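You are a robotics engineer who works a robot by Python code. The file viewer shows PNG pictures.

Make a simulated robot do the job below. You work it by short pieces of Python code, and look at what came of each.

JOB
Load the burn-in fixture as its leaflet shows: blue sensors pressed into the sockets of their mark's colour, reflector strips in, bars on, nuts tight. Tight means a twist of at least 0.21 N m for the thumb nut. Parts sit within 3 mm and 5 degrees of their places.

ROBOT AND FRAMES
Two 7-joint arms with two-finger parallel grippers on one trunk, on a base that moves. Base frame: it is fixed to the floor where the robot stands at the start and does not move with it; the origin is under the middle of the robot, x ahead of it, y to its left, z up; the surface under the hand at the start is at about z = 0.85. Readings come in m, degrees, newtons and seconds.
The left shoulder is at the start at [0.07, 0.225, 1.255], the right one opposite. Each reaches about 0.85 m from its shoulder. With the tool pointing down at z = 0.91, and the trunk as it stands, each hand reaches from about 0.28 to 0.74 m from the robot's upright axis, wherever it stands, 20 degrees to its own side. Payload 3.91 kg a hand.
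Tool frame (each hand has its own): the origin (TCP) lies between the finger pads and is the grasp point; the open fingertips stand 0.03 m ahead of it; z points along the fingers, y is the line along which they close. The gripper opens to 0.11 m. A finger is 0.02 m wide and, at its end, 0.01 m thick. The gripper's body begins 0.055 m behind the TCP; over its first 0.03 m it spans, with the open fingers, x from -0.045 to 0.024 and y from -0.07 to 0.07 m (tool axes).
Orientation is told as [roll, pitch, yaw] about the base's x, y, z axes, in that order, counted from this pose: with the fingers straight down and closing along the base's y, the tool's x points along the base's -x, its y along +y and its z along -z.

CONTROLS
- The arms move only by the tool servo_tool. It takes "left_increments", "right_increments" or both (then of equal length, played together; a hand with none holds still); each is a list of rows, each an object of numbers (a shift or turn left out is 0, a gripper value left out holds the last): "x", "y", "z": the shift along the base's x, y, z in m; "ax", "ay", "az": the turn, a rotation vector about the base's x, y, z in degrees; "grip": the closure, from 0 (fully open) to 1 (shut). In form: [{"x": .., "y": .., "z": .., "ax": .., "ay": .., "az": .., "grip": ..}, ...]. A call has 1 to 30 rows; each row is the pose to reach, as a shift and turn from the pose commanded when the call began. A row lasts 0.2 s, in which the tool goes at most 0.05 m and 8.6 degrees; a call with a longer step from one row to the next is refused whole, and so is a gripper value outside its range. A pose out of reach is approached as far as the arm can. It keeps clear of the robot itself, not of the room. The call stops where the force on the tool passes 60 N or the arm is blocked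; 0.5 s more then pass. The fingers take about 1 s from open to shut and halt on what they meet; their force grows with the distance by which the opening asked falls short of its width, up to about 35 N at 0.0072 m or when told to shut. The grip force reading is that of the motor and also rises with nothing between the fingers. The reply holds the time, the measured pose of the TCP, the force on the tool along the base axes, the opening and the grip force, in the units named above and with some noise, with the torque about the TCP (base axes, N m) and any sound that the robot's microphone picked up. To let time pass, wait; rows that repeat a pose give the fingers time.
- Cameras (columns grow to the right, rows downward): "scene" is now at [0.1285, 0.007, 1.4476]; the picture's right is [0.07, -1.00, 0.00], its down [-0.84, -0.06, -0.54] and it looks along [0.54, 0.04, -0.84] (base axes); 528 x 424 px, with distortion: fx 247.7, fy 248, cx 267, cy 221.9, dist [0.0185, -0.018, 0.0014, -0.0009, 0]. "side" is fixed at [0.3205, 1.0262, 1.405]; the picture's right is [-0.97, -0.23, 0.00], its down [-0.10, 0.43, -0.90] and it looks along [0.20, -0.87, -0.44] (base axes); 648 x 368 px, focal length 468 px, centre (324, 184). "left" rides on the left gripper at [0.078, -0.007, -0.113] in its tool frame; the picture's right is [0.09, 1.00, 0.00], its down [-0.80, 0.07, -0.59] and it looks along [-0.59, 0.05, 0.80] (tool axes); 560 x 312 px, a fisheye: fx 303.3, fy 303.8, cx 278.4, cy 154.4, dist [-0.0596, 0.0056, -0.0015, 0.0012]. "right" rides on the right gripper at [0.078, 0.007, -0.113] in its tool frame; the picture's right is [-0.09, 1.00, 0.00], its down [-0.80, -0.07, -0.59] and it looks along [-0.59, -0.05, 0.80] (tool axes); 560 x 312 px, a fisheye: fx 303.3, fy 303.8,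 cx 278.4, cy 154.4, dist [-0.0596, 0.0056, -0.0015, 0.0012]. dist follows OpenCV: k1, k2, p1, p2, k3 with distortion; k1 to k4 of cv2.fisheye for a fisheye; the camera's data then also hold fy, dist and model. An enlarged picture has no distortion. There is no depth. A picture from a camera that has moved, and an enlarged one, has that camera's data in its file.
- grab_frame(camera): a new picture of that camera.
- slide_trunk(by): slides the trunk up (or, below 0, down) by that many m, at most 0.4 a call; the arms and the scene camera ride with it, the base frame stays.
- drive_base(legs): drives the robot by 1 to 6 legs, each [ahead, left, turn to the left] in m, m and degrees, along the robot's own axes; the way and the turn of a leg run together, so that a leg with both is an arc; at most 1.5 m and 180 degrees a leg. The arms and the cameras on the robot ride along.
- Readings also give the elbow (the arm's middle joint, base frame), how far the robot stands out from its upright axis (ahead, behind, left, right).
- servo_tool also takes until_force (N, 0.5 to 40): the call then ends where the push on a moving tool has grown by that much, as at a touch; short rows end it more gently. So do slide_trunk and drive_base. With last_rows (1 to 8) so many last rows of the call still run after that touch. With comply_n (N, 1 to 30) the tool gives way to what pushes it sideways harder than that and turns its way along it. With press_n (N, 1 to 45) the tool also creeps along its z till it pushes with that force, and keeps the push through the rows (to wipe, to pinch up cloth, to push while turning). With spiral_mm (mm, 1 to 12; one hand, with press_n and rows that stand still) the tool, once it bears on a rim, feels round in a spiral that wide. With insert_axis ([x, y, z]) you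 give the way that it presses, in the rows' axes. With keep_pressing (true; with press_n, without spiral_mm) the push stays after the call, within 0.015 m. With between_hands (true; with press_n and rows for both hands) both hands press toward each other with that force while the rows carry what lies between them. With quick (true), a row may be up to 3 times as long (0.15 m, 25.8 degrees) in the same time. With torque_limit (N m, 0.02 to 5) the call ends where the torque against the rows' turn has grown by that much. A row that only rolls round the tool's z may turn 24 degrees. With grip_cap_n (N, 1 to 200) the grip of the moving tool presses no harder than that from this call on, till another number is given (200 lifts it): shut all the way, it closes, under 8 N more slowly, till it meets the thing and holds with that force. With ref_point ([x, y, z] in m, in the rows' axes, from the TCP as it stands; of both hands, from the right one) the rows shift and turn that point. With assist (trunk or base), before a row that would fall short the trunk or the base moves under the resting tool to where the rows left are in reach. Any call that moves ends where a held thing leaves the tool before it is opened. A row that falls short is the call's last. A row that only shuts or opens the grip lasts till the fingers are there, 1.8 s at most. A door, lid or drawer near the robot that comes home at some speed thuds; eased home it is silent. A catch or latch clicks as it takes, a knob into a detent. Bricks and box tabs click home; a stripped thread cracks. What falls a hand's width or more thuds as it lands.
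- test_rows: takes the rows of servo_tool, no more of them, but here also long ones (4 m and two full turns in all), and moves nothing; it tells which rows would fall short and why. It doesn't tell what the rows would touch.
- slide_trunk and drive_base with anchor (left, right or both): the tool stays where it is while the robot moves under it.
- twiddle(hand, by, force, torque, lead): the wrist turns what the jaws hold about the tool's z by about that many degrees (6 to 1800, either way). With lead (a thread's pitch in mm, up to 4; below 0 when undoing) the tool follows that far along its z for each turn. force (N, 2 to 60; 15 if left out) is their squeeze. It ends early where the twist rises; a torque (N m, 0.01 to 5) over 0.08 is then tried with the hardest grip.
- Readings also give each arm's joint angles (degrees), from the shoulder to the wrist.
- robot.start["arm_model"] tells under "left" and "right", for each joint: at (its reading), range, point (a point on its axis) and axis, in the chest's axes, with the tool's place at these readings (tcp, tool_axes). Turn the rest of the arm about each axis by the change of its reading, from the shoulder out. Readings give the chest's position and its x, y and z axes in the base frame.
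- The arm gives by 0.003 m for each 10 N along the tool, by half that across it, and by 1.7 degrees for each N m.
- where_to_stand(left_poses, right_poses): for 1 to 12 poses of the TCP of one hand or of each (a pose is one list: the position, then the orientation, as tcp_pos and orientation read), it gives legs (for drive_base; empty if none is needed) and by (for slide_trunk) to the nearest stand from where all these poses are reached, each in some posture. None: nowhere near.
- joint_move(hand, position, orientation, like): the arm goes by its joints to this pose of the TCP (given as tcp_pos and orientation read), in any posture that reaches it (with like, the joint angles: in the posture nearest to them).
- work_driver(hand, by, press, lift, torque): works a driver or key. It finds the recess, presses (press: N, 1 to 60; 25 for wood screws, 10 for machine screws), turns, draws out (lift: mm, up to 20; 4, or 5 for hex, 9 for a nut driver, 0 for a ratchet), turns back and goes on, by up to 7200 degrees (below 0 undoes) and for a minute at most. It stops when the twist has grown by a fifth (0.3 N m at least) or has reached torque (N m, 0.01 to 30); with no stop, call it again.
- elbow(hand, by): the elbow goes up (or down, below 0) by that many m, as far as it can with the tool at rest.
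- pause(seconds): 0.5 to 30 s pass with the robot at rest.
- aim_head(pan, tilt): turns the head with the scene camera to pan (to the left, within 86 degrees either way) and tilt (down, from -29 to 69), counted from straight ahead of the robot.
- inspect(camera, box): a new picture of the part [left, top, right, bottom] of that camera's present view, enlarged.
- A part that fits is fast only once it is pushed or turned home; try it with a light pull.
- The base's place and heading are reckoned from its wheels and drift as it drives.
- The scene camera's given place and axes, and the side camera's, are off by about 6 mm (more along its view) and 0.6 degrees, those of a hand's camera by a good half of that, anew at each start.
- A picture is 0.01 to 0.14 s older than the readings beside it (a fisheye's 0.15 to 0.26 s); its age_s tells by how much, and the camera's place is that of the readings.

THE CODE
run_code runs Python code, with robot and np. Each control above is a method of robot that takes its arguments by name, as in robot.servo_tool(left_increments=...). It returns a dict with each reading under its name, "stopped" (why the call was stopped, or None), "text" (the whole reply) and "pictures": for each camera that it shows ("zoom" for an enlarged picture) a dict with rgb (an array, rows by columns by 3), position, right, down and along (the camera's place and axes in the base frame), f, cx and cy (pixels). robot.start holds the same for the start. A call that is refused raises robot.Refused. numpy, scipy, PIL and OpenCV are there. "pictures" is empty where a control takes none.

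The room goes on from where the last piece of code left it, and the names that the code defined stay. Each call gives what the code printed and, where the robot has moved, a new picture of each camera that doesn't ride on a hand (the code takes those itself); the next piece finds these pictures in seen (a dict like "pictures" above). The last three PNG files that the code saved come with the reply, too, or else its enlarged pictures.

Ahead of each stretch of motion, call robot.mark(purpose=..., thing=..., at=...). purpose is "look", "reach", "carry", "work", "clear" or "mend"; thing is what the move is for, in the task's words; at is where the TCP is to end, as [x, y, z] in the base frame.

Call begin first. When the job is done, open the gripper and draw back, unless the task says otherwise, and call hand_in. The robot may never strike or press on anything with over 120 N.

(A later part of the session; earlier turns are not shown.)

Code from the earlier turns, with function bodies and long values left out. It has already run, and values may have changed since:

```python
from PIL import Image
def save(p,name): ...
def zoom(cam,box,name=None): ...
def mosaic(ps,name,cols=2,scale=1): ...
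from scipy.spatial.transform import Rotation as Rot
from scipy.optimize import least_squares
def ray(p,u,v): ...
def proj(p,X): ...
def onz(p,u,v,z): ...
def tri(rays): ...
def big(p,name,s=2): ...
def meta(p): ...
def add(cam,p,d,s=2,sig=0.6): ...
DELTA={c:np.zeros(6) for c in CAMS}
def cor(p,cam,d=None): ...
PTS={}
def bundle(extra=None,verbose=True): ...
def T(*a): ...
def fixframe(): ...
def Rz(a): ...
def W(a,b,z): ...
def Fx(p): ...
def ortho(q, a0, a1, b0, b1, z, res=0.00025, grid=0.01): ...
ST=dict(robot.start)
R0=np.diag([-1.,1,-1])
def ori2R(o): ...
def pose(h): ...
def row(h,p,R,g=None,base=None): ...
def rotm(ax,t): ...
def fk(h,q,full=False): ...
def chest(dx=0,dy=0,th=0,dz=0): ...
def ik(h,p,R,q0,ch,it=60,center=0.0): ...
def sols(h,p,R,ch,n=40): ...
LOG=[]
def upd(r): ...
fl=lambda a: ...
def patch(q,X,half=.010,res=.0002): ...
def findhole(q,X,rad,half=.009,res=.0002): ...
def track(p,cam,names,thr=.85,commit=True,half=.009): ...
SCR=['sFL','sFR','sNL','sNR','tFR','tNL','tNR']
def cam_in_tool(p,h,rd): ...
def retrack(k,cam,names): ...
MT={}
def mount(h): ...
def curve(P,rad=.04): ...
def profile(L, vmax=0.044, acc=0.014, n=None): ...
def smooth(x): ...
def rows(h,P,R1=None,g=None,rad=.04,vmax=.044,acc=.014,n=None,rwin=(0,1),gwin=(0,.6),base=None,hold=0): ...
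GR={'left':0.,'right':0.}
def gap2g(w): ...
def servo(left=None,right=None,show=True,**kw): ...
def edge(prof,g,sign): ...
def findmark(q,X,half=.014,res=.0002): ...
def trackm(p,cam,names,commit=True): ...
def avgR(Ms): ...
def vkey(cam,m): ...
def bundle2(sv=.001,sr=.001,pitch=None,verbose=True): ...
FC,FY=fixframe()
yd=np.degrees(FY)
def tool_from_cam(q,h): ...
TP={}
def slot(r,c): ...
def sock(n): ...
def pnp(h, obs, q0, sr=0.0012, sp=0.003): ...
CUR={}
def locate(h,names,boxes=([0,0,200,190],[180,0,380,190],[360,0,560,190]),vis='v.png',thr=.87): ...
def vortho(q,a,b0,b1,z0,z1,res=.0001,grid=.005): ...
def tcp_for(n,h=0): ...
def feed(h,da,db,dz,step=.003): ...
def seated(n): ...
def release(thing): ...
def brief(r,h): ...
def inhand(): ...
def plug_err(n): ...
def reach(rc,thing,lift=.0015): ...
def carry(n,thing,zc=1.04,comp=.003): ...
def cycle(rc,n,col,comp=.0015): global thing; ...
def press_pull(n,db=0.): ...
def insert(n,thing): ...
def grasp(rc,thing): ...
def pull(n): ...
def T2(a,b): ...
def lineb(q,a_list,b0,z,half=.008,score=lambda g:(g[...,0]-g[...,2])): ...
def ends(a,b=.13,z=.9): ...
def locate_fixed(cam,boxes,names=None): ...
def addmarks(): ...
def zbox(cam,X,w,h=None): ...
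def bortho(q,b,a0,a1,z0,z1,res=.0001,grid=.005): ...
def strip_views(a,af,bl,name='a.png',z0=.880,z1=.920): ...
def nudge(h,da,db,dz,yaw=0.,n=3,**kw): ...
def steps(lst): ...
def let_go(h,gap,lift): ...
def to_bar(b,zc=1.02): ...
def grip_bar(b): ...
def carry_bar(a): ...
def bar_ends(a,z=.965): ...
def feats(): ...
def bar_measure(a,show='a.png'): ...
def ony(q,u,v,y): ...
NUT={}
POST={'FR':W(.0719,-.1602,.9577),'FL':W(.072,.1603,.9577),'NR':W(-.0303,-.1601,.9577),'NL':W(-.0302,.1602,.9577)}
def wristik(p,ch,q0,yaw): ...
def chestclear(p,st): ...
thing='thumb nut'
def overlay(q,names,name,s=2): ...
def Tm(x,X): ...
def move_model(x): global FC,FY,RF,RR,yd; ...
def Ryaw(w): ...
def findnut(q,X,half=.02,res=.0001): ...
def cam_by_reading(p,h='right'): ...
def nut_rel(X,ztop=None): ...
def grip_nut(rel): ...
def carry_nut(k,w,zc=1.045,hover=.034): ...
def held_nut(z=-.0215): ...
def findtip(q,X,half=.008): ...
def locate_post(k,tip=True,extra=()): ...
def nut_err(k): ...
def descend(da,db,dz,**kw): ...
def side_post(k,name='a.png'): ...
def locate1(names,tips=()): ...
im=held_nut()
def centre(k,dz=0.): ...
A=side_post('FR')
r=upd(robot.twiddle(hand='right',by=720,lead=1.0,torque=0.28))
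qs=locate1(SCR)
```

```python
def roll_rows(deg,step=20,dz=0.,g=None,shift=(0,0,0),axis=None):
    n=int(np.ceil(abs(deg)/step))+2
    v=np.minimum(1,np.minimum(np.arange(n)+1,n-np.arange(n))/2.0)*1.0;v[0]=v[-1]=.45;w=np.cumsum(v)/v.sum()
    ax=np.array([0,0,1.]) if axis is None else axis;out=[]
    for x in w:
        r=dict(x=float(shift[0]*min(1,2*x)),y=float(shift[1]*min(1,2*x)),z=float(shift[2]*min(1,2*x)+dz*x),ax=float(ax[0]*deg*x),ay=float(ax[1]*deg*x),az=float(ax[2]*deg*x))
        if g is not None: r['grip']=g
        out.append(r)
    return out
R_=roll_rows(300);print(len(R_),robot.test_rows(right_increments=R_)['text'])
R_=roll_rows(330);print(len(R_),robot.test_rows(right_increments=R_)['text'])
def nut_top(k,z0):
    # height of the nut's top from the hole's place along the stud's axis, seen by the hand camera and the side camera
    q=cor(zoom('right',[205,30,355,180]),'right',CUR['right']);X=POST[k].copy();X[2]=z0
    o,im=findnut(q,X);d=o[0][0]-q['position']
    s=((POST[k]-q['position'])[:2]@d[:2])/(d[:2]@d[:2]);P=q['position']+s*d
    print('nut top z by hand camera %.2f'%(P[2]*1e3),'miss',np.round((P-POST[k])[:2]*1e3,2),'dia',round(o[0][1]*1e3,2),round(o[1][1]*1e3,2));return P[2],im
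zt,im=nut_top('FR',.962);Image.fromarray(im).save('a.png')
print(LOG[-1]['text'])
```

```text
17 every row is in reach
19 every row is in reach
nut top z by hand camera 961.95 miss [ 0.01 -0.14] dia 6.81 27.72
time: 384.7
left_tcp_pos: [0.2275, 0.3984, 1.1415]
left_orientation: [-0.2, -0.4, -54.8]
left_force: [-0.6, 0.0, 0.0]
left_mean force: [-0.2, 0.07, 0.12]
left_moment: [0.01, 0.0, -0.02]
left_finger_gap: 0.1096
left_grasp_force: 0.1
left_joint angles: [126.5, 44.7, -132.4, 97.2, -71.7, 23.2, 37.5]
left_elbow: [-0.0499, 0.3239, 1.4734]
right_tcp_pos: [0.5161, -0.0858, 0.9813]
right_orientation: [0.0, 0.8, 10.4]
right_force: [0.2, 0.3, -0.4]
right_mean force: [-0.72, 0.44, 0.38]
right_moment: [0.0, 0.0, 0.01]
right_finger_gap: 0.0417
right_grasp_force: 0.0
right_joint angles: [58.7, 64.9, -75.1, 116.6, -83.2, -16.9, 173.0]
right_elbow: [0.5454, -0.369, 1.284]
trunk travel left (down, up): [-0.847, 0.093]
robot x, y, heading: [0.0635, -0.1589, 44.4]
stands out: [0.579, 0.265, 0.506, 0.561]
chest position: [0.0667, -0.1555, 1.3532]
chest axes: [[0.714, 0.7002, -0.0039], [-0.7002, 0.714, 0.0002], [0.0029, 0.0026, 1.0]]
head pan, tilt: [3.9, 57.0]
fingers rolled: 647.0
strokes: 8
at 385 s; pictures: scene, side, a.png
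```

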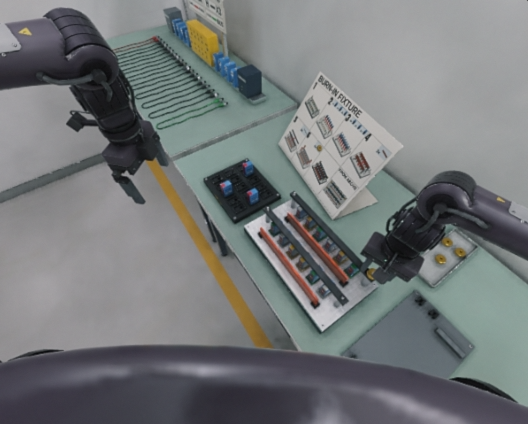

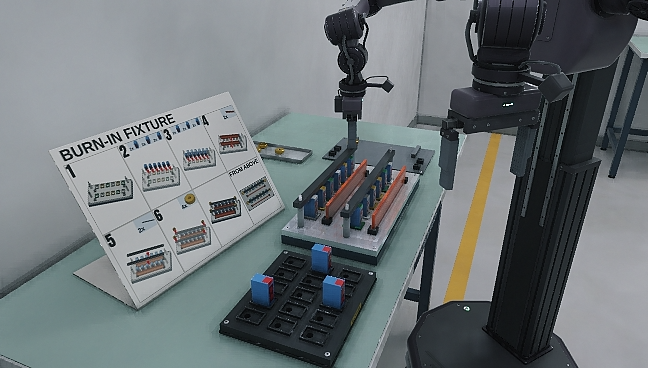

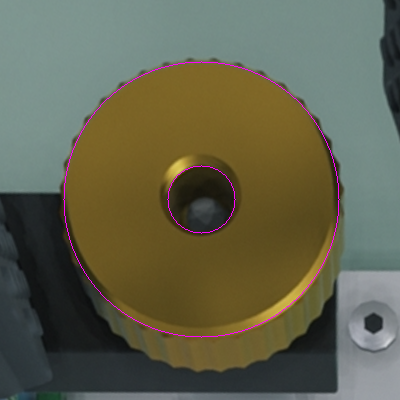

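```python
def nut_axis(ztop):
    q=cor(zoom('right',[205,30,355,180]),'right',CUR['right']);tp,tR=TP['right']
    X=tp.copy();X[2]=ztop;o,im=findnut(q,X);c=o[1][0]
    k=np.clip((o[1][1]-.02672)/.001,0,1);c=c+tR.apply([.00055*k,0,0])
    d=c-tp;print('nut from tool (a,b)',np.round((Rz(-FY)@d)[:2]*1e3,2),'dia',round(o[1][1]*1e3,2));return d*[1,1,0],im
def tilt_fix():
    z=TP['right'][1].apply([0,0,1.]);return np.degrees(np.cross(z,[0,0,1.]))
def compose(R_,tilt):
    T=Rot.from_rotvec(np.radians(tilt))
    for i,x in enumerate(R_):
        Rr=Rot.from_rotvec(np.radians([x['ax'],x['ay'],x['az']]))*T
        x['ax'],x['ay'],x['az']=fl(np.degrees(Rr.as_rotvec()))
    return R_
d,im=nut_axis(.9623);tl=tilt_fix();print(tl)
e=(POST['FR']-TP['right'][0])*[1,1,0];print(e,d)
sh=(e+d)/2+[0,0,.001]
first=dict(x=float(sh[0]),y=float(sh[1]),z=float(sh[2]),ax=float(tl[0]),ay=float(tl[1]),az=6.,grip=gap2g(.039))
R_=roll_rows(304,g=gap2g(.039))
for x in R_: x.update(x=first['x'],y=first['y'],z=first['z'],az=x['az']+6)
R_=[first]+compose(R_,tl)
print(robot.test_rows(right_increments=R_)['text'])
r=servo(right=R_);print(r['right_joint angles'])
qs=locate1(SCR);d,im=nut_axis(.9623);mosaic([qs[0],im,side_post('FR')],'a.png',3)
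```

```text
nut from tool (a,b) [-2.27  0.6 ] dia 27.64
[ 0.0961 -0.9457  0.    ]
[-0.0025  0.001  -0.    ] [-0.0022  0.0009 -0.    ]
right hand would fall short: row 12, 13, 14, 15, 16, 17, 18, 19 (row 12: joint 5, 7 at its end (1 is at the shoulder); short by 0.002 m and 166.0 degrees; another posture of the arm reaches the last pose; with assist the robot looks for a place from which the rows are in reach)
t=388.8 right fix [  71.1 -157.7  983.5] ori [-0.1, -0.4, -39.6] F [0.3, 0.1, 0.4] M [0.01, 0.01, -0.01] gap 0.039 gf 0.1
[86.9, 63.7, -108.4, 119.2, -72.2, -11.8, -132.0]
no features
locate [] tool [  70.55 -157.55  983.56] [  0.06  -0.3  -31.93] minus reading [-0.5  0.2  0.1]
nut from tool (a,b) [ 1.   -0.11] dia 26.59
at 389 s; pictures: scene, side, a.png
```

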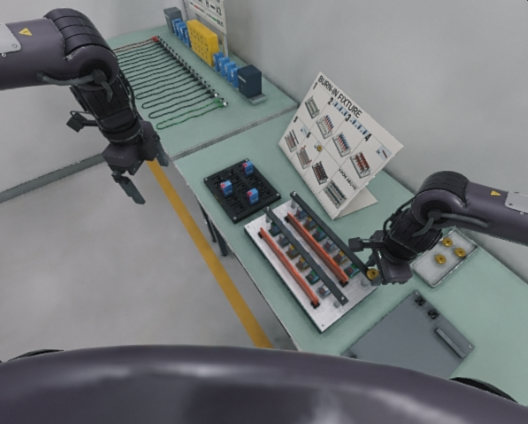

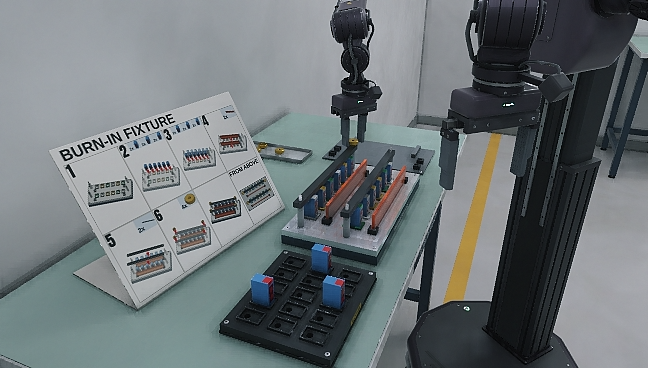

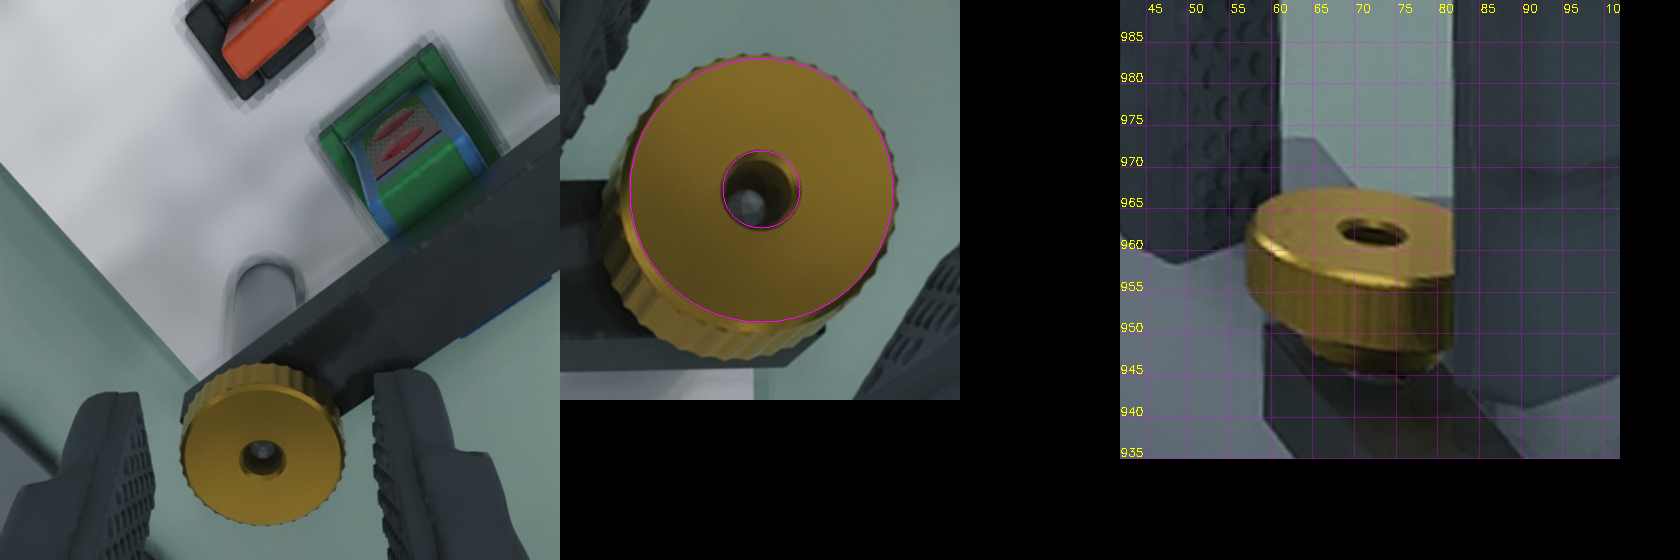

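```python
def stroke(d,deg=290,cap=10,lim=.12):
    R_=roll_rows(-deg,dz=-deg/360*.001,g=1.0)
    for x in R_: x['x']=float(d[0]);x['y']=float(d[1])
    R_=[dict(x=float(d[0]),y=float(d[1])),dict(x=float(d[0]),y=float(d[1]),grip=1.0)]+R_
    r=servo(right=R_,grip_cap_n=cap,torque_limit=lim);print(r['right_joint angles']);return r
r=stroke(d*.8)
qs=locate1(SCR);mosaic([qs[0],side_post('FR')],'a.png',3)
```

```text
t=394.2 right fix [  71.6 -158.2  981.6] ori [-0.3, -0.1, 30.3] F [-0.3, -2.0, 0.1] M [-0.01, 0.0, 0.03] gap 0.0268 gf 8.3
[74.0, 65.3, -92.8, 118.7, -77.8, -14.5, 156.2]
locate ['sFR'] tool [  72.72 -159.23  982.11] [-0.25 -0.04 38.01] minus reading [ 1.2 -1.   0.5]
at 394 s; pictures: scene, side, a.png
```

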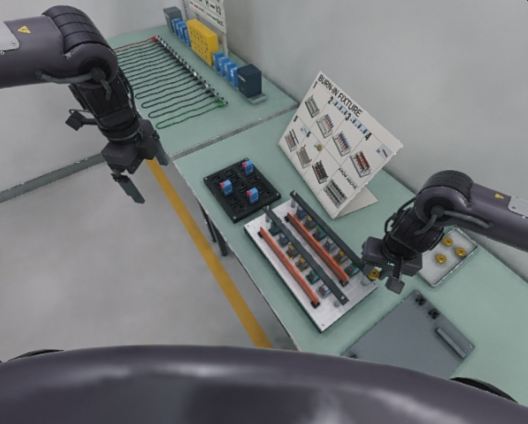

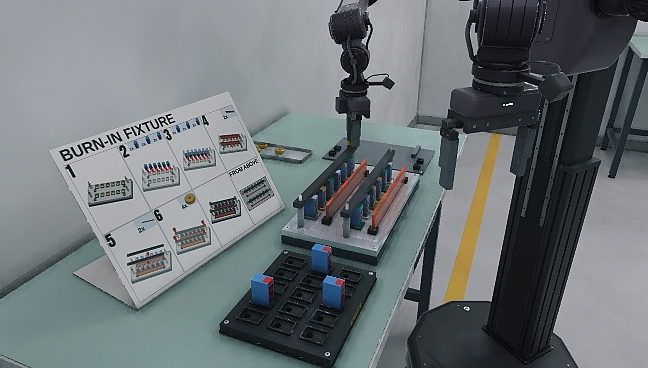

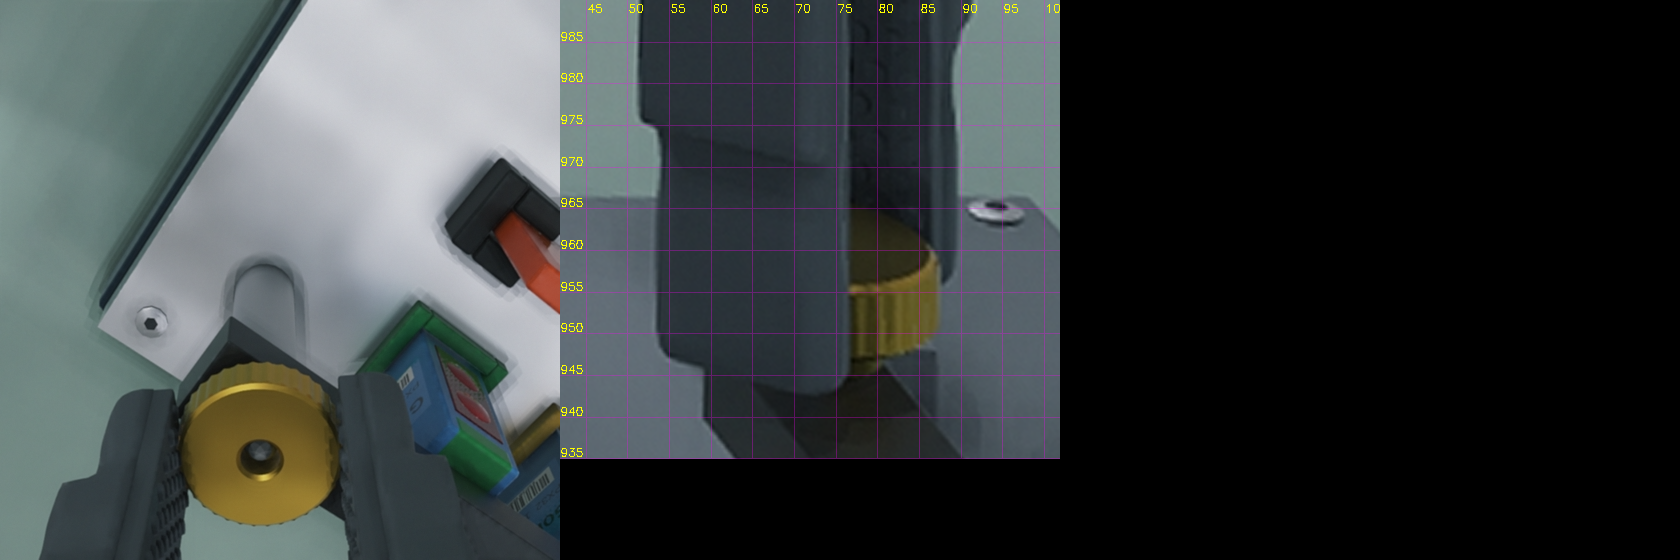

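```python
def wind_back(deg=290,ztop=.96):
    g=gap2g(.037)
    R_=[dict(grip=g)]+roll_rows(deg,g=g)
    r=servo(right=R_,show=False);assert r['stopped'] is None
    locate1(SCR);d,im=nut_axis(ztop);return d
zt=.9613
for i in range(3):
    d=wind_back(290,zt);A=side_post('FR')
    assert np.linalg.norm(d)<.004
    r=stroke(d*.8)
    if r['stopped']: break
    zt-=.0008
qs=locate1(SCR);mosaic([qs[0],A,side_post('FR')],'a.png',3)
```

```text
no features
locate [] tool [  71.35 -157.69  982.87] [  0.07  -0.36 -31.87] minus reading [0.7 0.1 0.8]
nut from tool (a,b) [ 0.2  -1.21] dia 26.8
t=403.4 right fix [  71.5 -158.9  981.8] ori [0.1, 0.0, 30.1] F [-1.5, 0.7, 0.4] M [-0.04, 0.01, 0.03] gap 0.0273 gf 8.5
[72.9, 65.6, -92.1, 118.4, -77.3, -14.7, 155.7]
no features
locate [] tool [  71.   -159.72  981.97] [ -0.22  -0.46 -31.99] minus reading [-0.3 -0.6  0.1]
nut from tool (a,b) [0.72 0.69] dia 27.67
t=412.7 right fix [  71.6 -158.5  981.4] ori [0.1, -0.3, 81.3] F [0.8, -0.7, -0.3] M [-0.02, -0.03, 0.0] gap 0.0269 gf 8.3
    ['stopped in row 17 (right hand): the torque grew by the amount asked; the commanded pose is now the measured one']
[75.5, 65.6, -94.5, 118.8, -76.7, -13.9, 105.0]
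locate ['sFR', 'sNR'] tool [  72.38 -160.16  981.48] [ 0.1  -0.18 88.84] minus reading [ 0.8 -1.7  0.1]
at 413 s; pictures: scene, side, a.png
```

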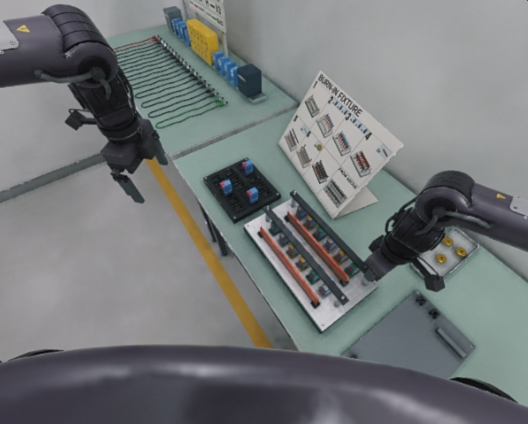

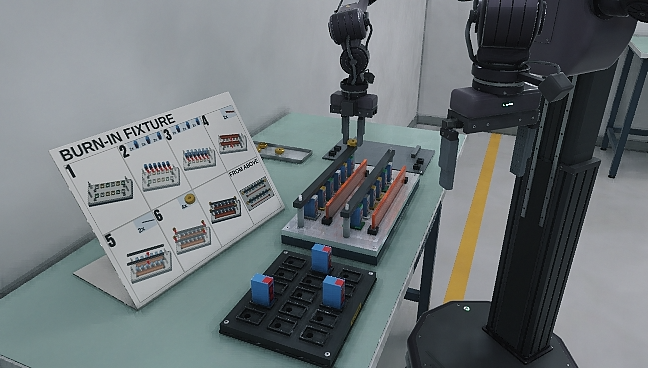

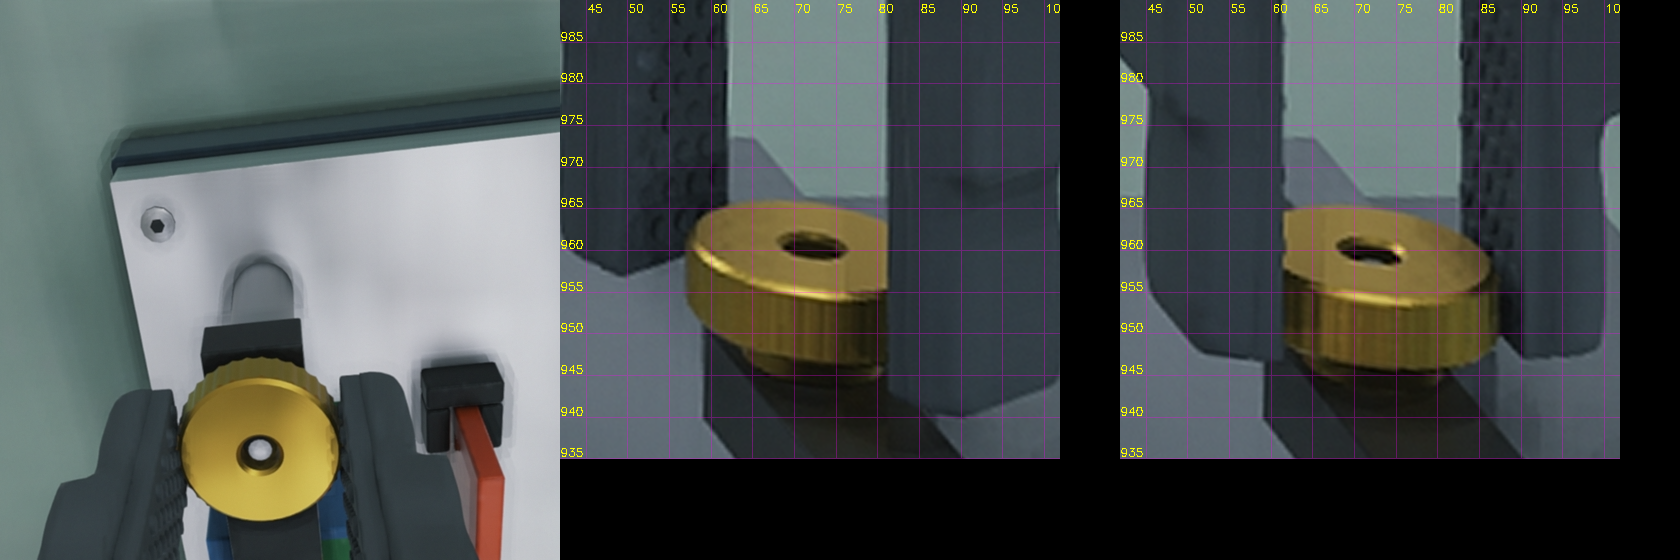

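```python
r=servo(right=[dict(grip=1.0)],grip_cap_n=200)
r=upd(robot.twiddle(hand='right',by=60,lead=1.0,torque=0.28,force=30));brief(r,'right');print(r['right_joint angles'])
qs=locate1(SCR);mosaic([qs[0],side_post('FR')],'a.png',3)
```

```text
t=413.3 right fix [  71.7 -158.5  981.4] ori [0.1, -0.2, 81.3] F [-0.5, -0.7, -0.6] M [0.0, -0.05, 0.04] gap 0.0264 gf 33.0
t=423.8 right fix [  71.9 -158.3  981.4] ori [0.1, 0.0, 70.1] F [0.3, 0.0, -1.3] M [0.01, 0.0, -0.04] gap 0.0415 gf 0.1
    ['fingers rolled: 2.0', 'strokes: 2', 'stopped: the twist at the wrist rose to the torque asked for']
[74.1, 65.5, -92.7, 118.4, -77.6, -14.0, 116.0]
locate ['sFR', 'sNR'] tool [  72.64 -160.09  981.68] [ 0.17  0.14 77.69] minus reading [ 0.8 -1.7  0.3]
at 424 s; pictures: scene, side, a.png
```

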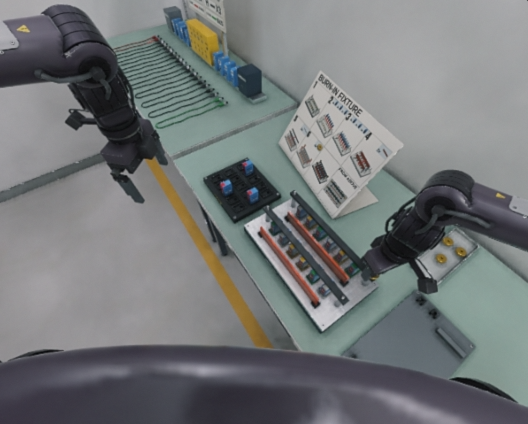

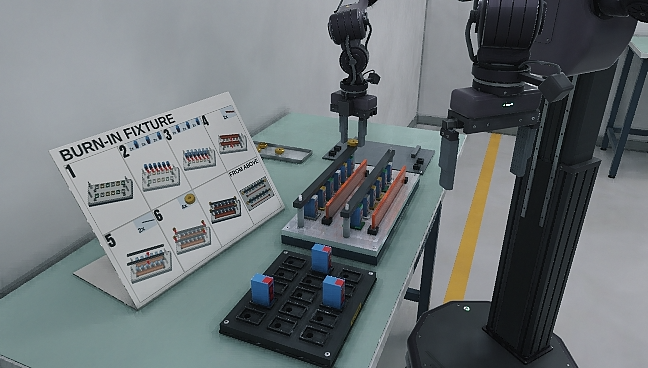

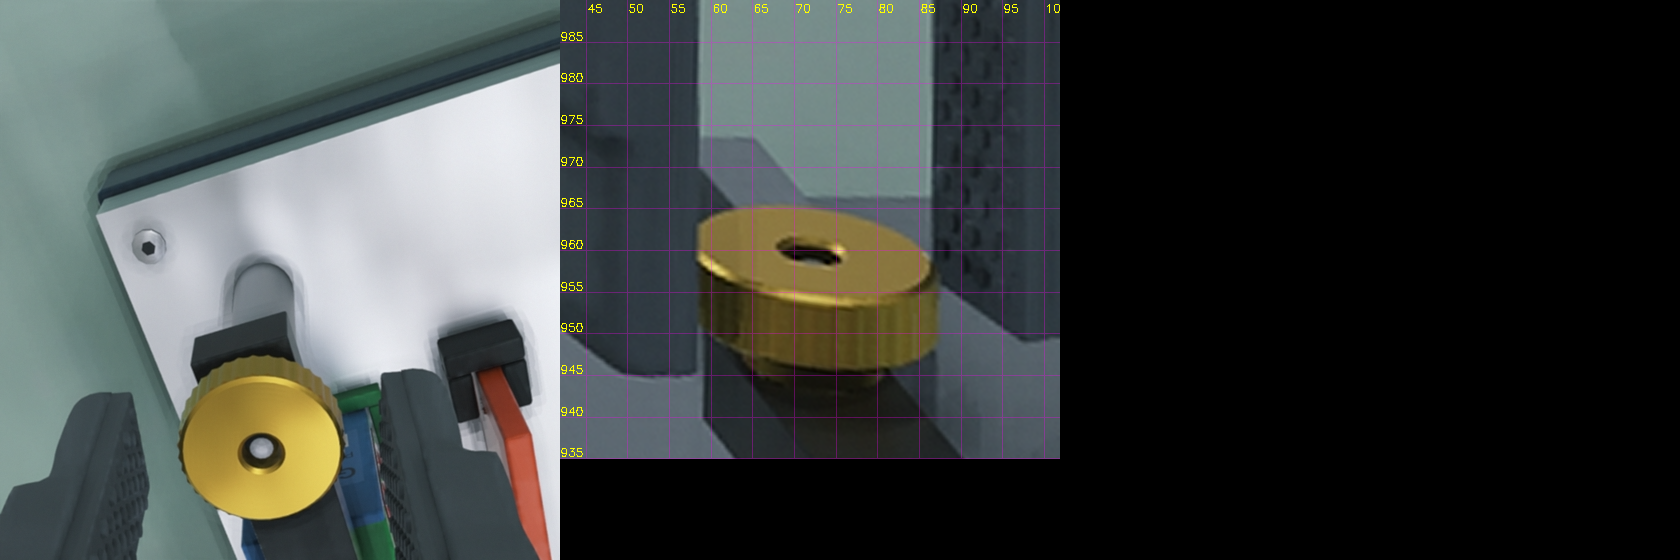

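```python
def yaw_now():
    # tool yaw from the fixture, unwound by the last joint
    y=TP['right'][1].as_euler('xyz',degrees=True)[2]-yd;j=ST['right_joint angles'][6]
    return y+360*round((190-j-y)/360)
def rows2(P,w1,g=None,rad=.04,acc=.012,vmax=.044,r0=1,r1=2,gwin=(0,.6)):
    p0,Ra=TP['right'];dy=w1-yaw_now();tl=tilt_fix()
    pts,s=curve([p0]+list(P),rad);L=s[-1];k=len(profile(L,vmax,acc))
    while True:
        m=k-r0-r1
        if m>=3:
            v=np.minimum(1,np.minimum(np.arange(m)+1,m-np.arange(m))/2.5);w=np.r_[np.zeros(r0),np.cumsum(v)/v.sum(),np.ones(r1)]
            if abs(dy)*np.diff(w).max()<8.4: break
        k+=1
    f=profile(L,vmax,acc,k);out=[];g0=GR['right']
    for i in range(k):
        p=np.array([np.interp(f[i]*L,s,pts[:,j]) for j in range(3)]);d=p-p0;tt=(i+1)/k
        rv=np.degrees((Rot.from_rotvec(np.radians([0,0,dy*w[i]]))*Rot.from_rotvec(np.radians(tl)*tt)).as_rotvec())
        if abs(dy*w[i])>179.9 and rv[2]*dy<0: rv=rv*(1-360/np.linalg.norm(rv))
        x=dict(zip(('x','y','z','ax','ay','az'),fl(np.r_[d,rv])))
        if g is not None: x['grip']=float(g0+(g-g0)*np.clip((tt-gwin[0])/(gwin[1]-gwin[0]),0,1))
        out.append(x)
    return out
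def to_nut(n,w):
    GR['right']=gap2g(ST['right_finger_gap'])
    t=NUT[n]+NOFF;t[2]=.889;tt=t+[0,0,.027];p0=TP['right'][0]
    R_=rows2([np.r_[p0[:2],1.035],np.r_[tt[:2],1.0],tt],w,g=gap2g(.039),rad=[.028,.06])
    tx=robot.test_rows(right_increments=R_)['text'];print(len(R_),tx);assert tx=='every row is in reach'
    robot.mark(purpose='reach',thing=thing,at=fl(t))
    r=servo(right=R_);print(r['right_joint angles']);assert r['stopped'] is None
    return nut_rel(NUT[n]+NOFF,.8672)
def nut_rel(X,ztop=None):
    q=cam_by_reading(zoom('right',[205,30,355,180]));X=X.copy()
    if ztop: X[2]=ztop
    o,im=findnut(q,X);tp,tR=TP['right'];k=np.clip((o[1][1]-.02672)/.001,0,1);c=o[1][0]+tR.apply([.00055*k,0,0])
    rel=tR.inv().apply(c-tp);print('nut in tool (ahead,left,up)',np.round(rel*1e3,2),'dia',round(o[0][1]*1e3,2),round(o[1][1]*1e3,2),'hole-rim',np.round((o[0][0]-c)*1e3,2),'at',np.round(Fx(c)*1e3,1))
    return c,rel,q,im
NOFF=Rz(FY)@[-.0017,.0016,0]
print(yaw_now())
c,rel,q,im=to_nut('n1',210);mosaic([q,im],'a.png',2)
```

```text
77.69419591070414
21 every row is in reach
t=429.0 right fix [ 330.8 -233.6  914.5] ori [-0.3, -0.6, -158.0] F [-0.8, 0.4, 0.6] M [0.0, 0.0, 0.0] gap 0.0396 gf 0.0
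[88.3, 62.0, -124.2, 67.1, -56.3, 12.8, -58.5]
nut in tool (ahead,left,up) [  0.36   0.91 -47.53] dia 7.8 27.89 hole-rim [-0.14  0.   -0.  ] at [ 331.  -234.3  867.2]
at 429 s; pictures: scene, side, a.png
```

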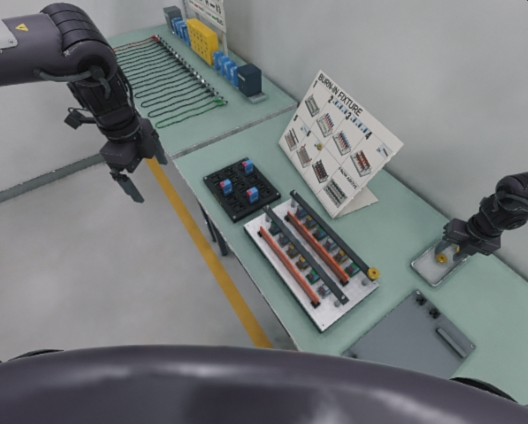

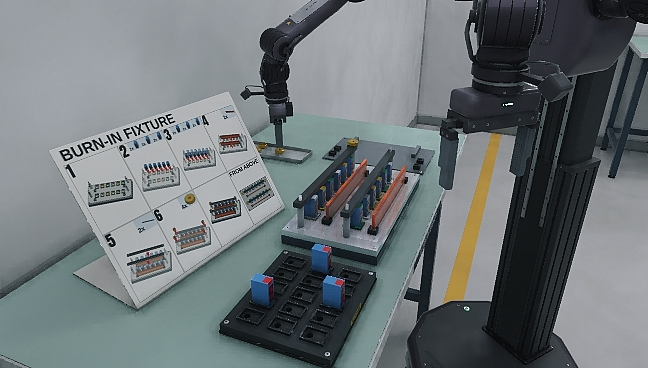

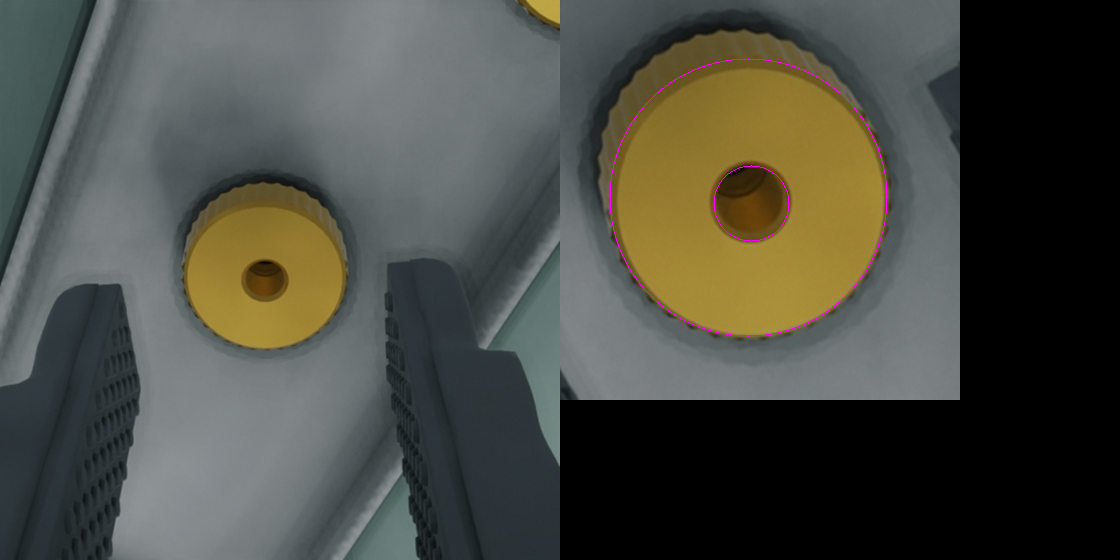

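```python
import inspect as _i
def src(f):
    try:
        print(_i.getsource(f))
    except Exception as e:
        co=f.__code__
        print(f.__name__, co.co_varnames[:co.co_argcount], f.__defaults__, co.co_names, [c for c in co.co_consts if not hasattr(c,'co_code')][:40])
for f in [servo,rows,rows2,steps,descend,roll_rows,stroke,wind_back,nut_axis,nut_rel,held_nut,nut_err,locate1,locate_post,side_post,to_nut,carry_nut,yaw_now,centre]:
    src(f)
print(c,rel); print(ST['text'] if 'text' in ST else ST)
```

```text
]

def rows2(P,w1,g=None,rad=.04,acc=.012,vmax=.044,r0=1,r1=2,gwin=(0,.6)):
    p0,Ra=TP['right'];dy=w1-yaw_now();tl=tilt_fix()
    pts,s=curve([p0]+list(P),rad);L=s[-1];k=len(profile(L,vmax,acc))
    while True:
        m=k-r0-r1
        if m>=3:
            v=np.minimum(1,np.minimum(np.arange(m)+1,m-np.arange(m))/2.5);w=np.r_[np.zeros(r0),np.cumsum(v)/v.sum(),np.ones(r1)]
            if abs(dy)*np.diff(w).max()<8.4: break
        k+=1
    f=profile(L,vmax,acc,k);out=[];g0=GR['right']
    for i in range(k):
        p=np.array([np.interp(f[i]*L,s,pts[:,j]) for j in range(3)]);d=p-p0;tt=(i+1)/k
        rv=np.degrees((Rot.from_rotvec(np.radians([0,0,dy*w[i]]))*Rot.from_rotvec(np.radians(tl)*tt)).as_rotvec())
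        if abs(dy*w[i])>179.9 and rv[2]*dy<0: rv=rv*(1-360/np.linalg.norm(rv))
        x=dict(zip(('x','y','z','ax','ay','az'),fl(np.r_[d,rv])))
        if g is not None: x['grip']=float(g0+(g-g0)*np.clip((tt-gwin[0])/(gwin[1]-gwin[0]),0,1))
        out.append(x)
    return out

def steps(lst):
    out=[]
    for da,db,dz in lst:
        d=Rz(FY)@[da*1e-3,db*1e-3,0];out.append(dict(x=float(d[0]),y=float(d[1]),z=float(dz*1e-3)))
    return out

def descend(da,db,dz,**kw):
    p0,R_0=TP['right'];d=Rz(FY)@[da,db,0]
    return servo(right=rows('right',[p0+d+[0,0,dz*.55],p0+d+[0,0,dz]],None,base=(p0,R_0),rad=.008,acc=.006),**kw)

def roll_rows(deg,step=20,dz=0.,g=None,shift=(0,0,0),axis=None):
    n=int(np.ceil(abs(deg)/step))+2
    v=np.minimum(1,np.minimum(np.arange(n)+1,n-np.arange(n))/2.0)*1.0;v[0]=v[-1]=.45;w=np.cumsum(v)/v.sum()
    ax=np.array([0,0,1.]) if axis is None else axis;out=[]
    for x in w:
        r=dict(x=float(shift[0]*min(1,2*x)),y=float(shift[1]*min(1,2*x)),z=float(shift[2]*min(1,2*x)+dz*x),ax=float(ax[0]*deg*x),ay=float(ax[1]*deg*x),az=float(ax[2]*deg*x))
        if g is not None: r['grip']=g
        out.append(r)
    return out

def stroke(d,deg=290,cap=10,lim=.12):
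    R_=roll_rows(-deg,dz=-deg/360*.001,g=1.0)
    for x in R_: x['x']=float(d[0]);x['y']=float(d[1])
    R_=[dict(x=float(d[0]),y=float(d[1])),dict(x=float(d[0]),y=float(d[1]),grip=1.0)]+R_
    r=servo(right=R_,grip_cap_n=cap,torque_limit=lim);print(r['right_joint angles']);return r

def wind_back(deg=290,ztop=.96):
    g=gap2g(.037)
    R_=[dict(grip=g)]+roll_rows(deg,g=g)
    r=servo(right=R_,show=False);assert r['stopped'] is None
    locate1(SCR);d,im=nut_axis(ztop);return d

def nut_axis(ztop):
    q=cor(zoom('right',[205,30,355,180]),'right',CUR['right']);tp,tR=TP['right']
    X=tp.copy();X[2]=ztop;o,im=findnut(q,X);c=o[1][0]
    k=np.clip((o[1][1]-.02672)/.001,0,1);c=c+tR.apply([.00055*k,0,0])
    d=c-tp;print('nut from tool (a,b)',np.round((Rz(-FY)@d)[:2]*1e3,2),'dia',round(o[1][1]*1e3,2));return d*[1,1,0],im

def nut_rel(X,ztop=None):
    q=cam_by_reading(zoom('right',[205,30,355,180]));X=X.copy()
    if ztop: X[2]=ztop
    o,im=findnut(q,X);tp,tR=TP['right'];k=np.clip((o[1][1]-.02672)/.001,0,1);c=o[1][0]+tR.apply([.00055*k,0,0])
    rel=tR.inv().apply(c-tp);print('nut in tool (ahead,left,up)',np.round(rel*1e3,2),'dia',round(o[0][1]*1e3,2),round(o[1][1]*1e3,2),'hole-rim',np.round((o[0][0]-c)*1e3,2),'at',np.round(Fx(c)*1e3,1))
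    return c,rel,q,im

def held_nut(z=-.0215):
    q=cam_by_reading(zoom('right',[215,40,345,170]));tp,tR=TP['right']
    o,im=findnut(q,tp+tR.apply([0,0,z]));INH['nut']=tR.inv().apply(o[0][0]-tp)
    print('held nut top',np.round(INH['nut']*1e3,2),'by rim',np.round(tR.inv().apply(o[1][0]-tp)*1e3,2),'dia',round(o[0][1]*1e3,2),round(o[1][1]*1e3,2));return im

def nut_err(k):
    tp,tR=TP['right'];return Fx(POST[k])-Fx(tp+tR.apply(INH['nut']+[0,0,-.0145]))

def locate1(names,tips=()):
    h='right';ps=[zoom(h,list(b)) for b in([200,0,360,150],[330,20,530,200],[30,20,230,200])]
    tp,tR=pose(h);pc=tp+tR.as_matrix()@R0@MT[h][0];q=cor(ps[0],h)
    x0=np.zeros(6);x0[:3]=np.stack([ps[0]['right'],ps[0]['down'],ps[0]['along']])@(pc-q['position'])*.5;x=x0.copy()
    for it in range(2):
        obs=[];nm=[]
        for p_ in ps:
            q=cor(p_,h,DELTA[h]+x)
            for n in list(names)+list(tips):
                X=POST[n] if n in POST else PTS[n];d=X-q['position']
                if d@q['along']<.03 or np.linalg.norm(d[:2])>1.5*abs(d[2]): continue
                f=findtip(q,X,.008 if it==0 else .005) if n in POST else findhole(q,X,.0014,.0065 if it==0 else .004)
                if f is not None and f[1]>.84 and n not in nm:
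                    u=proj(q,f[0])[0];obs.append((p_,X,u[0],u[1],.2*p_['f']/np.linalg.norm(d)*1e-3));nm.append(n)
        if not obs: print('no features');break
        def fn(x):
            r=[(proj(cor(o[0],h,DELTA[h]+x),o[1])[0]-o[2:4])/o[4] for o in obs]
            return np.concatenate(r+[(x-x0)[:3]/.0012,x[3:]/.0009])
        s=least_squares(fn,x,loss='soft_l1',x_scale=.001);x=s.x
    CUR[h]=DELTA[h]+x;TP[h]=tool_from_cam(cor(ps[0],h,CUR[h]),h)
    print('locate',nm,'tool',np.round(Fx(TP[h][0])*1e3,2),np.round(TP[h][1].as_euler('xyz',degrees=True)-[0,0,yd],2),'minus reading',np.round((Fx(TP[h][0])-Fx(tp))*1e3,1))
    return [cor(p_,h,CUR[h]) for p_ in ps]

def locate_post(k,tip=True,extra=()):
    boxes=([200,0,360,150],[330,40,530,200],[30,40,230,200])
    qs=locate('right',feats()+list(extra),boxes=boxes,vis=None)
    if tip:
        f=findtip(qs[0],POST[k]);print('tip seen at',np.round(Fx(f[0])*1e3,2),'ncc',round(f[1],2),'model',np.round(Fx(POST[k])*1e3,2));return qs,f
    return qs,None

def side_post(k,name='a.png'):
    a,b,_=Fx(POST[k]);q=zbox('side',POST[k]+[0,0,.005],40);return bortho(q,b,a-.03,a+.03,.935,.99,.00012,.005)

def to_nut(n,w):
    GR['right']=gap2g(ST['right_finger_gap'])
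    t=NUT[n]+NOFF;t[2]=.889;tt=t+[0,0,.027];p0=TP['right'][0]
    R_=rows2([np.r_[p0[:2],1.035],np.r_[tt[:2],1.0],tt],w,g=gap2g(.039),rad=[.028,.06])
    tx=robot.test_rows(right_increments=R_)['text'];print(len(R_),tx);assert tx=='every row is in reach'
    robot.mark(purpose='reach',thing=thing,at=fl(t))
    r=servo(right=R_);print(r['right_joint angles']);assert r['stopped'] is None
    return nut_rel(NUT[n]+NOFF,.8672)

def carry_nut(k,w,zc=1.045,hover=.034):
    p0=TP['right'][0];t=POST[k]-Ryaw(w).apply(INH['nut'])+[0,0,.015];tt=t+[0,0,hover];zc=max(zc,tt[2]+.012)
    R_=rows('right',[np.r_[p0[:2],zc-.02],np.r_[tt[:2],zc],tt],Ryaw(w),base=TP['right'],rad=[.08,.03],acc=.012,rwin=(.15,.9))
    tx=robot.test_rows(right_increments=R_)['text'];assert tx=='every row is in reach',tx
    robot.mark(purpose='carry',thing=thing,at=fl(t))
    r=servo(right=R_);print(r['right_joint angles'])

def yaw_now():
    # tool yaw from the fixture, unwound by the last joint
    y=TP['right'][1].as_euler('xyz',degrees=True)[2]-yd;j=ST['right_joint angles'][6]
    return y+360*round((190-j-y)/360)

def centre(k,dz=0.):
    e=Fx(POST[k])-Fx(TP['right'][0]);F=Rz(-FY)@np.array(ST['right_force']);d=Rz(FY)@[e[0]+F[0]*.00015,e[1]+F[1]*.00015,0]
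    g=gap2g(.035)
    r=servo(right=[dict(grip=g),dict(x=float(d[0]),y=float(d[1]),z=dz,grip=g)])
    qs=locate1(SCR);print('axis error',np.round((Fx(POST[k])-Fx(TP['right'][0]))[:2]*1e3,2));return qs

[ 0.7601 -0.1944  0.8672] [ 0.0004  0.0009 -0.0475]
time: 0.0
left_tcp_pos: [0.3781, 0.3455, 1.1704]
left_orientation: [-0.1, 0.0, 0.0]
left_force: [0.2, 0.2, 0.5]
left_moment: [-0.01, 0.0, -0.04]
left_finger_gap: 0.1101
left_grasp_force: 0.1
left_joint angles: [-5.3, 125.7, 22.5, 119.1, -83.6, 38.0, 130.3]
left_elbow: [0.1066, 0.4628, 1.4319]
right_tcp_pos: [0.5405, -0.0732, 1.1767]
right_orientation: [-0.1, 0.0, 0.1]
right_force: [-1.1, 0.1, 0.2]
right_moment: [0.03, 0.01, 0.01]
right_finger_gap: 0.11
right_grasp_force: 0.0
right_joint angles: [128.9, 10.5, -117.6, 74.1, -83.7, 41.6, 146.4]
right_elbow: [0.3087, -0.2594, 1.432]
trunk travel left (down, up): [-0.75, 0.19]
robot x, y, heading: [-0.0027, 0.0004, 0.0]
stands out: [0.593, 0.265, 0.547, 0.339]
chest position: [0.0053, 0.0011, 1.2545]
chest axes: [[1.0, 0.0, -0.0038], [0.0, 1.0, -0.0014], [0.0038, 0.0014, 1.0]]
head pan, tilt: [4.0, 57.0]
at 429 s; pictures: none, as the robot has not moved
```

```python
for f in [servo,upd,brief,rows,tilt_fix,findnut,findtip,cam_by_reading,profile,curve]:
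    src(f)
print({k:v for k,v in ST.items() if k.startswith('right')})
print(np.round(Fx(TP['right'][0])*1e3,1),yaw_now(),GR,NOFF,{k:np.round(Fx(v+NOFF)*1e3,1) for k,v in NUT.items()})
from PIL import Image
p=robot.grab_frame(camera='right')['pictures']['right'];Image.fromarray(p['rgb']).resize((1120,624)).save('a.png')
p=robot.grab_frame(camera='scene')['pictures']['scene'];Image.fromarray(p['rgb']).resize((1056,848)).save('b.png')
```

```text
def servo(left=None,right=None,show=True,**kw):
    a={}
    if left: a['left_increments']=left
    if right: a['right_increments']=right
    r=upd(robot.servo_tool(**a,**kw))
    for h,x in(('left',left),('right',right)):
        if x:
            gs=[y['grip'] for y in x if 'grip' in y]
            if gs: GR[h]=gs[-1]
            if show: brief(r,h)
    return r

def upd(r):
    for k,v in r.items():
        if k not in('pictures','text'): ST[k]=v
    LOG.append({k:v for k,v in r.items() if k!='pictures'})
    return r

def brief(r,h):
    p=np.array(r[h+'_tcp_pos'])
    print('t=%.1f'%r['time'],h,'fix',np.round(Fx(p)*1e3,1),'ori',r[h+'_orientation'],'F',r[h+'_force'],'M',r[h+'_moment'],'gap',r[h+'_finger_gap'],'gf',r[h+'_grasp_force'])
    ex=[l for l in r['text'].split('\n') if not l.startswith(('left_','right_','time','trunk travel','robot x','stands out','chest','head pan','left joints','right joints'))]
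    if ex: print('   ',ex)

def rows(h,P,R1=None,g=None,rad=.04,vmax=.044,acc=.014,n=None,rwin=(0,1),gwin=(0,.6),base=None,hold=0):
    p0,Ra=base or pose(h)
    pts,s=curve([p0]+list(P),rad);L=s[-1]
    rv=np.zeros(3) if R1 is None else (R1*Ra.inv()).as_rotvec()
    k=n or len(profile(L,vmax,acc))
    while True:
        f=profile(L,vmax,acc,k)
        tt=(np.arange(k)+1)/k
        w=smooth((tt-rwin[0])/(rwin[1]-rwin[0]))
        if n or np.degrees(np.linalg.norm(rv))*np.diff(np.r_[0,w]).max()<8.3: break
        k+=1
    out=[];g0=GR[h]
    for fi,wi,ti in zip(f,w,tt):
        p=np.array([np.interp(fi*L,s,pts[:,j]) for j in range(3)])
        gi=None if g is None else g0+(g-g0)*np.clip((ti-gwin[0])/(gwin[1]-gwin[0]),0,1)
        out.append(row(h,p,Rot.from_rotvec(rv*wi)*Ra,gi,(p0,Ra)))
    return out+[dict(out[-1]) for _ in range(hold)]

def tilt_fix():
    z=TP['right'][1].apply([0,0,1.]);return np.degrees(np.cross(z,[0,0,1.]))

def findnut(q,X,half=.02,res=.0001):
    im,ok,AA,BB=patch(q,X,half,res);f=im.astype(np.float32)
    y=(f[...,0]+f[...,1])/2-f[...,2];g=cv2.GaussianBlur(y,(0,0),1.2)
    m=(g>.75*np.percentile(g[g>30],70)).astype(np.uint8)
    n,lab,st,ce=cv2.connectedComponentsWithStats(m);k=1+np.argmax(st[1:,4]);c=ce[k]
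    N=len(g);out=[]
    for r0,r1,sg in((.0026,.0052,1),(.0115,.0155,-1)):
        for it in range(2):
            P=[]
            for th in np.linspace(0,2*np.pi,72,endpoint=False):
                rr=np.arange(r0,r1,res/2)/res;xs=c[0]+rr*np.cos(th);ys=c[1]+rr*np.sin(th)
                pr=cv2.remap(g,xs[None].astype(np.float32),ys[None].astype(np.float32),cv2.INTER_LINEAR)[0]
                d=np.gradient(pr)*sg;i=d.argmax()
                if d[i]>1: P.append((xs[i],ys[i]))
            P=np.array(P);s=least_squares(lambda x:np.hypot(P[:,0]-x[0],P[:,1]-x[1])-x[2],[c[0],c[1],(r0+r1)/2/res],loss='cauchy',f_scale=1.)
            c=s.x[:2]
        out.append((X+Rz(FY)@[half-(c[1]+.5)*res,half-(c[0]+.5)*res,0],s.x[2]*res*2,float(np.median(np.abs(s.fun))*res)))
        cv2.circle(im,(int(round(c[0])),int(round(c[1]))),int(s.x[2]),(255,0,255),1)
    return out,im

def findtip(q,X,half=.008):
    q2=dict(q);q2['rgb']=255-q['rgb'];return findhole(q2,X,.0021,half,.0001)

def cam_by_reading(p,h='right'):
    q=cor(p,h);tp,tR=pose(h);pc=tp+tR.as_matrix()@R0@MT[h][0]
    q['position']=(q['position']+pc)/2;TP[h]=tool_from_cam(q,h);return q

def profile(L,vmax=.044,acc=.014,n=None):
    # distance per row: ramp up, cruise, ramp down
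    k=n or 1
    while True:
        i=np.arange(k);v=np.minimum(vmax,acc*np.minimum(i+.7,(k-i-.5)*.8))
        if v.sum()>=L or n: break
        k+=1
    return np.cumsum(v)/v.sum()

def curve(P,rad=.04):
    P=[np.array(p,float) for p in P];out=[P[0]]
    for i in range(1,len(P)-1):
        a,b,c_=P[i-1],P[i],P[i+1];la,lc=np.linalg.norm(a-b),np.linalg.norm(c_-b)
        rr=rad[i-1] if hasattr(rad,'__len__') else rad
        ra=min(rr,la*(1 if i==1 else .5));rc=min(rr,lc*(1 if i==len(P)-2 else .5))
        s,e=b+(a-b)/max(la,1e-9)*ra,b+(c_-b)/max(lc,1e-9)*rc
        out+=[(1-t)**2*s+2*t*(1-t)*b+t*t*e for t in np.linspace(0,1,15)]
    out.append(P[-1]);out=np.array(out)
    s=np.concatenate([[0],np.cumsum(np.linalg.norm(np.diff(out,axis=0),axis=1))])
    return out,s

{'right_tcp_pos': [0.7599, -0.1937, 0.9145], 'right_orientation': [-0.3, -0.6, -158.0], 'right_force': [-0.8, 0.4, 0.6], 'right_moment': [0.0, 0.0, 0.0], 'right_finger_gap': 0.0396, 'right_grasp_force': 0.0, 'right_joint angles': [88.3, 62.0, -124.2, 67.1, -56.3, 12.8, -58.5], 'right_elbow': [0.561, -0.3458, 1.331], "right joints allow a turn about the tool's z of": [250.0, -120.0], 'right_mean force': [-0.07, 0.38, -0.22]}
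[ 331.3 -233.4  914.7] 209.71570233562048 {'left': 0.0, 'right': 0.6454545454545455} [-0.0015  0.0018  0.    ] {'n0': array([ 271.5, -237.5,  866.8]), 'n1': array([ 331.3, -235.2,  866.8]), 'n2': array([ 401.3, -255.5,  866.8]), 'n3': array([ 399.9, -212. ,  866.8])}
at 429 s; pictures: a.png, b.png
```

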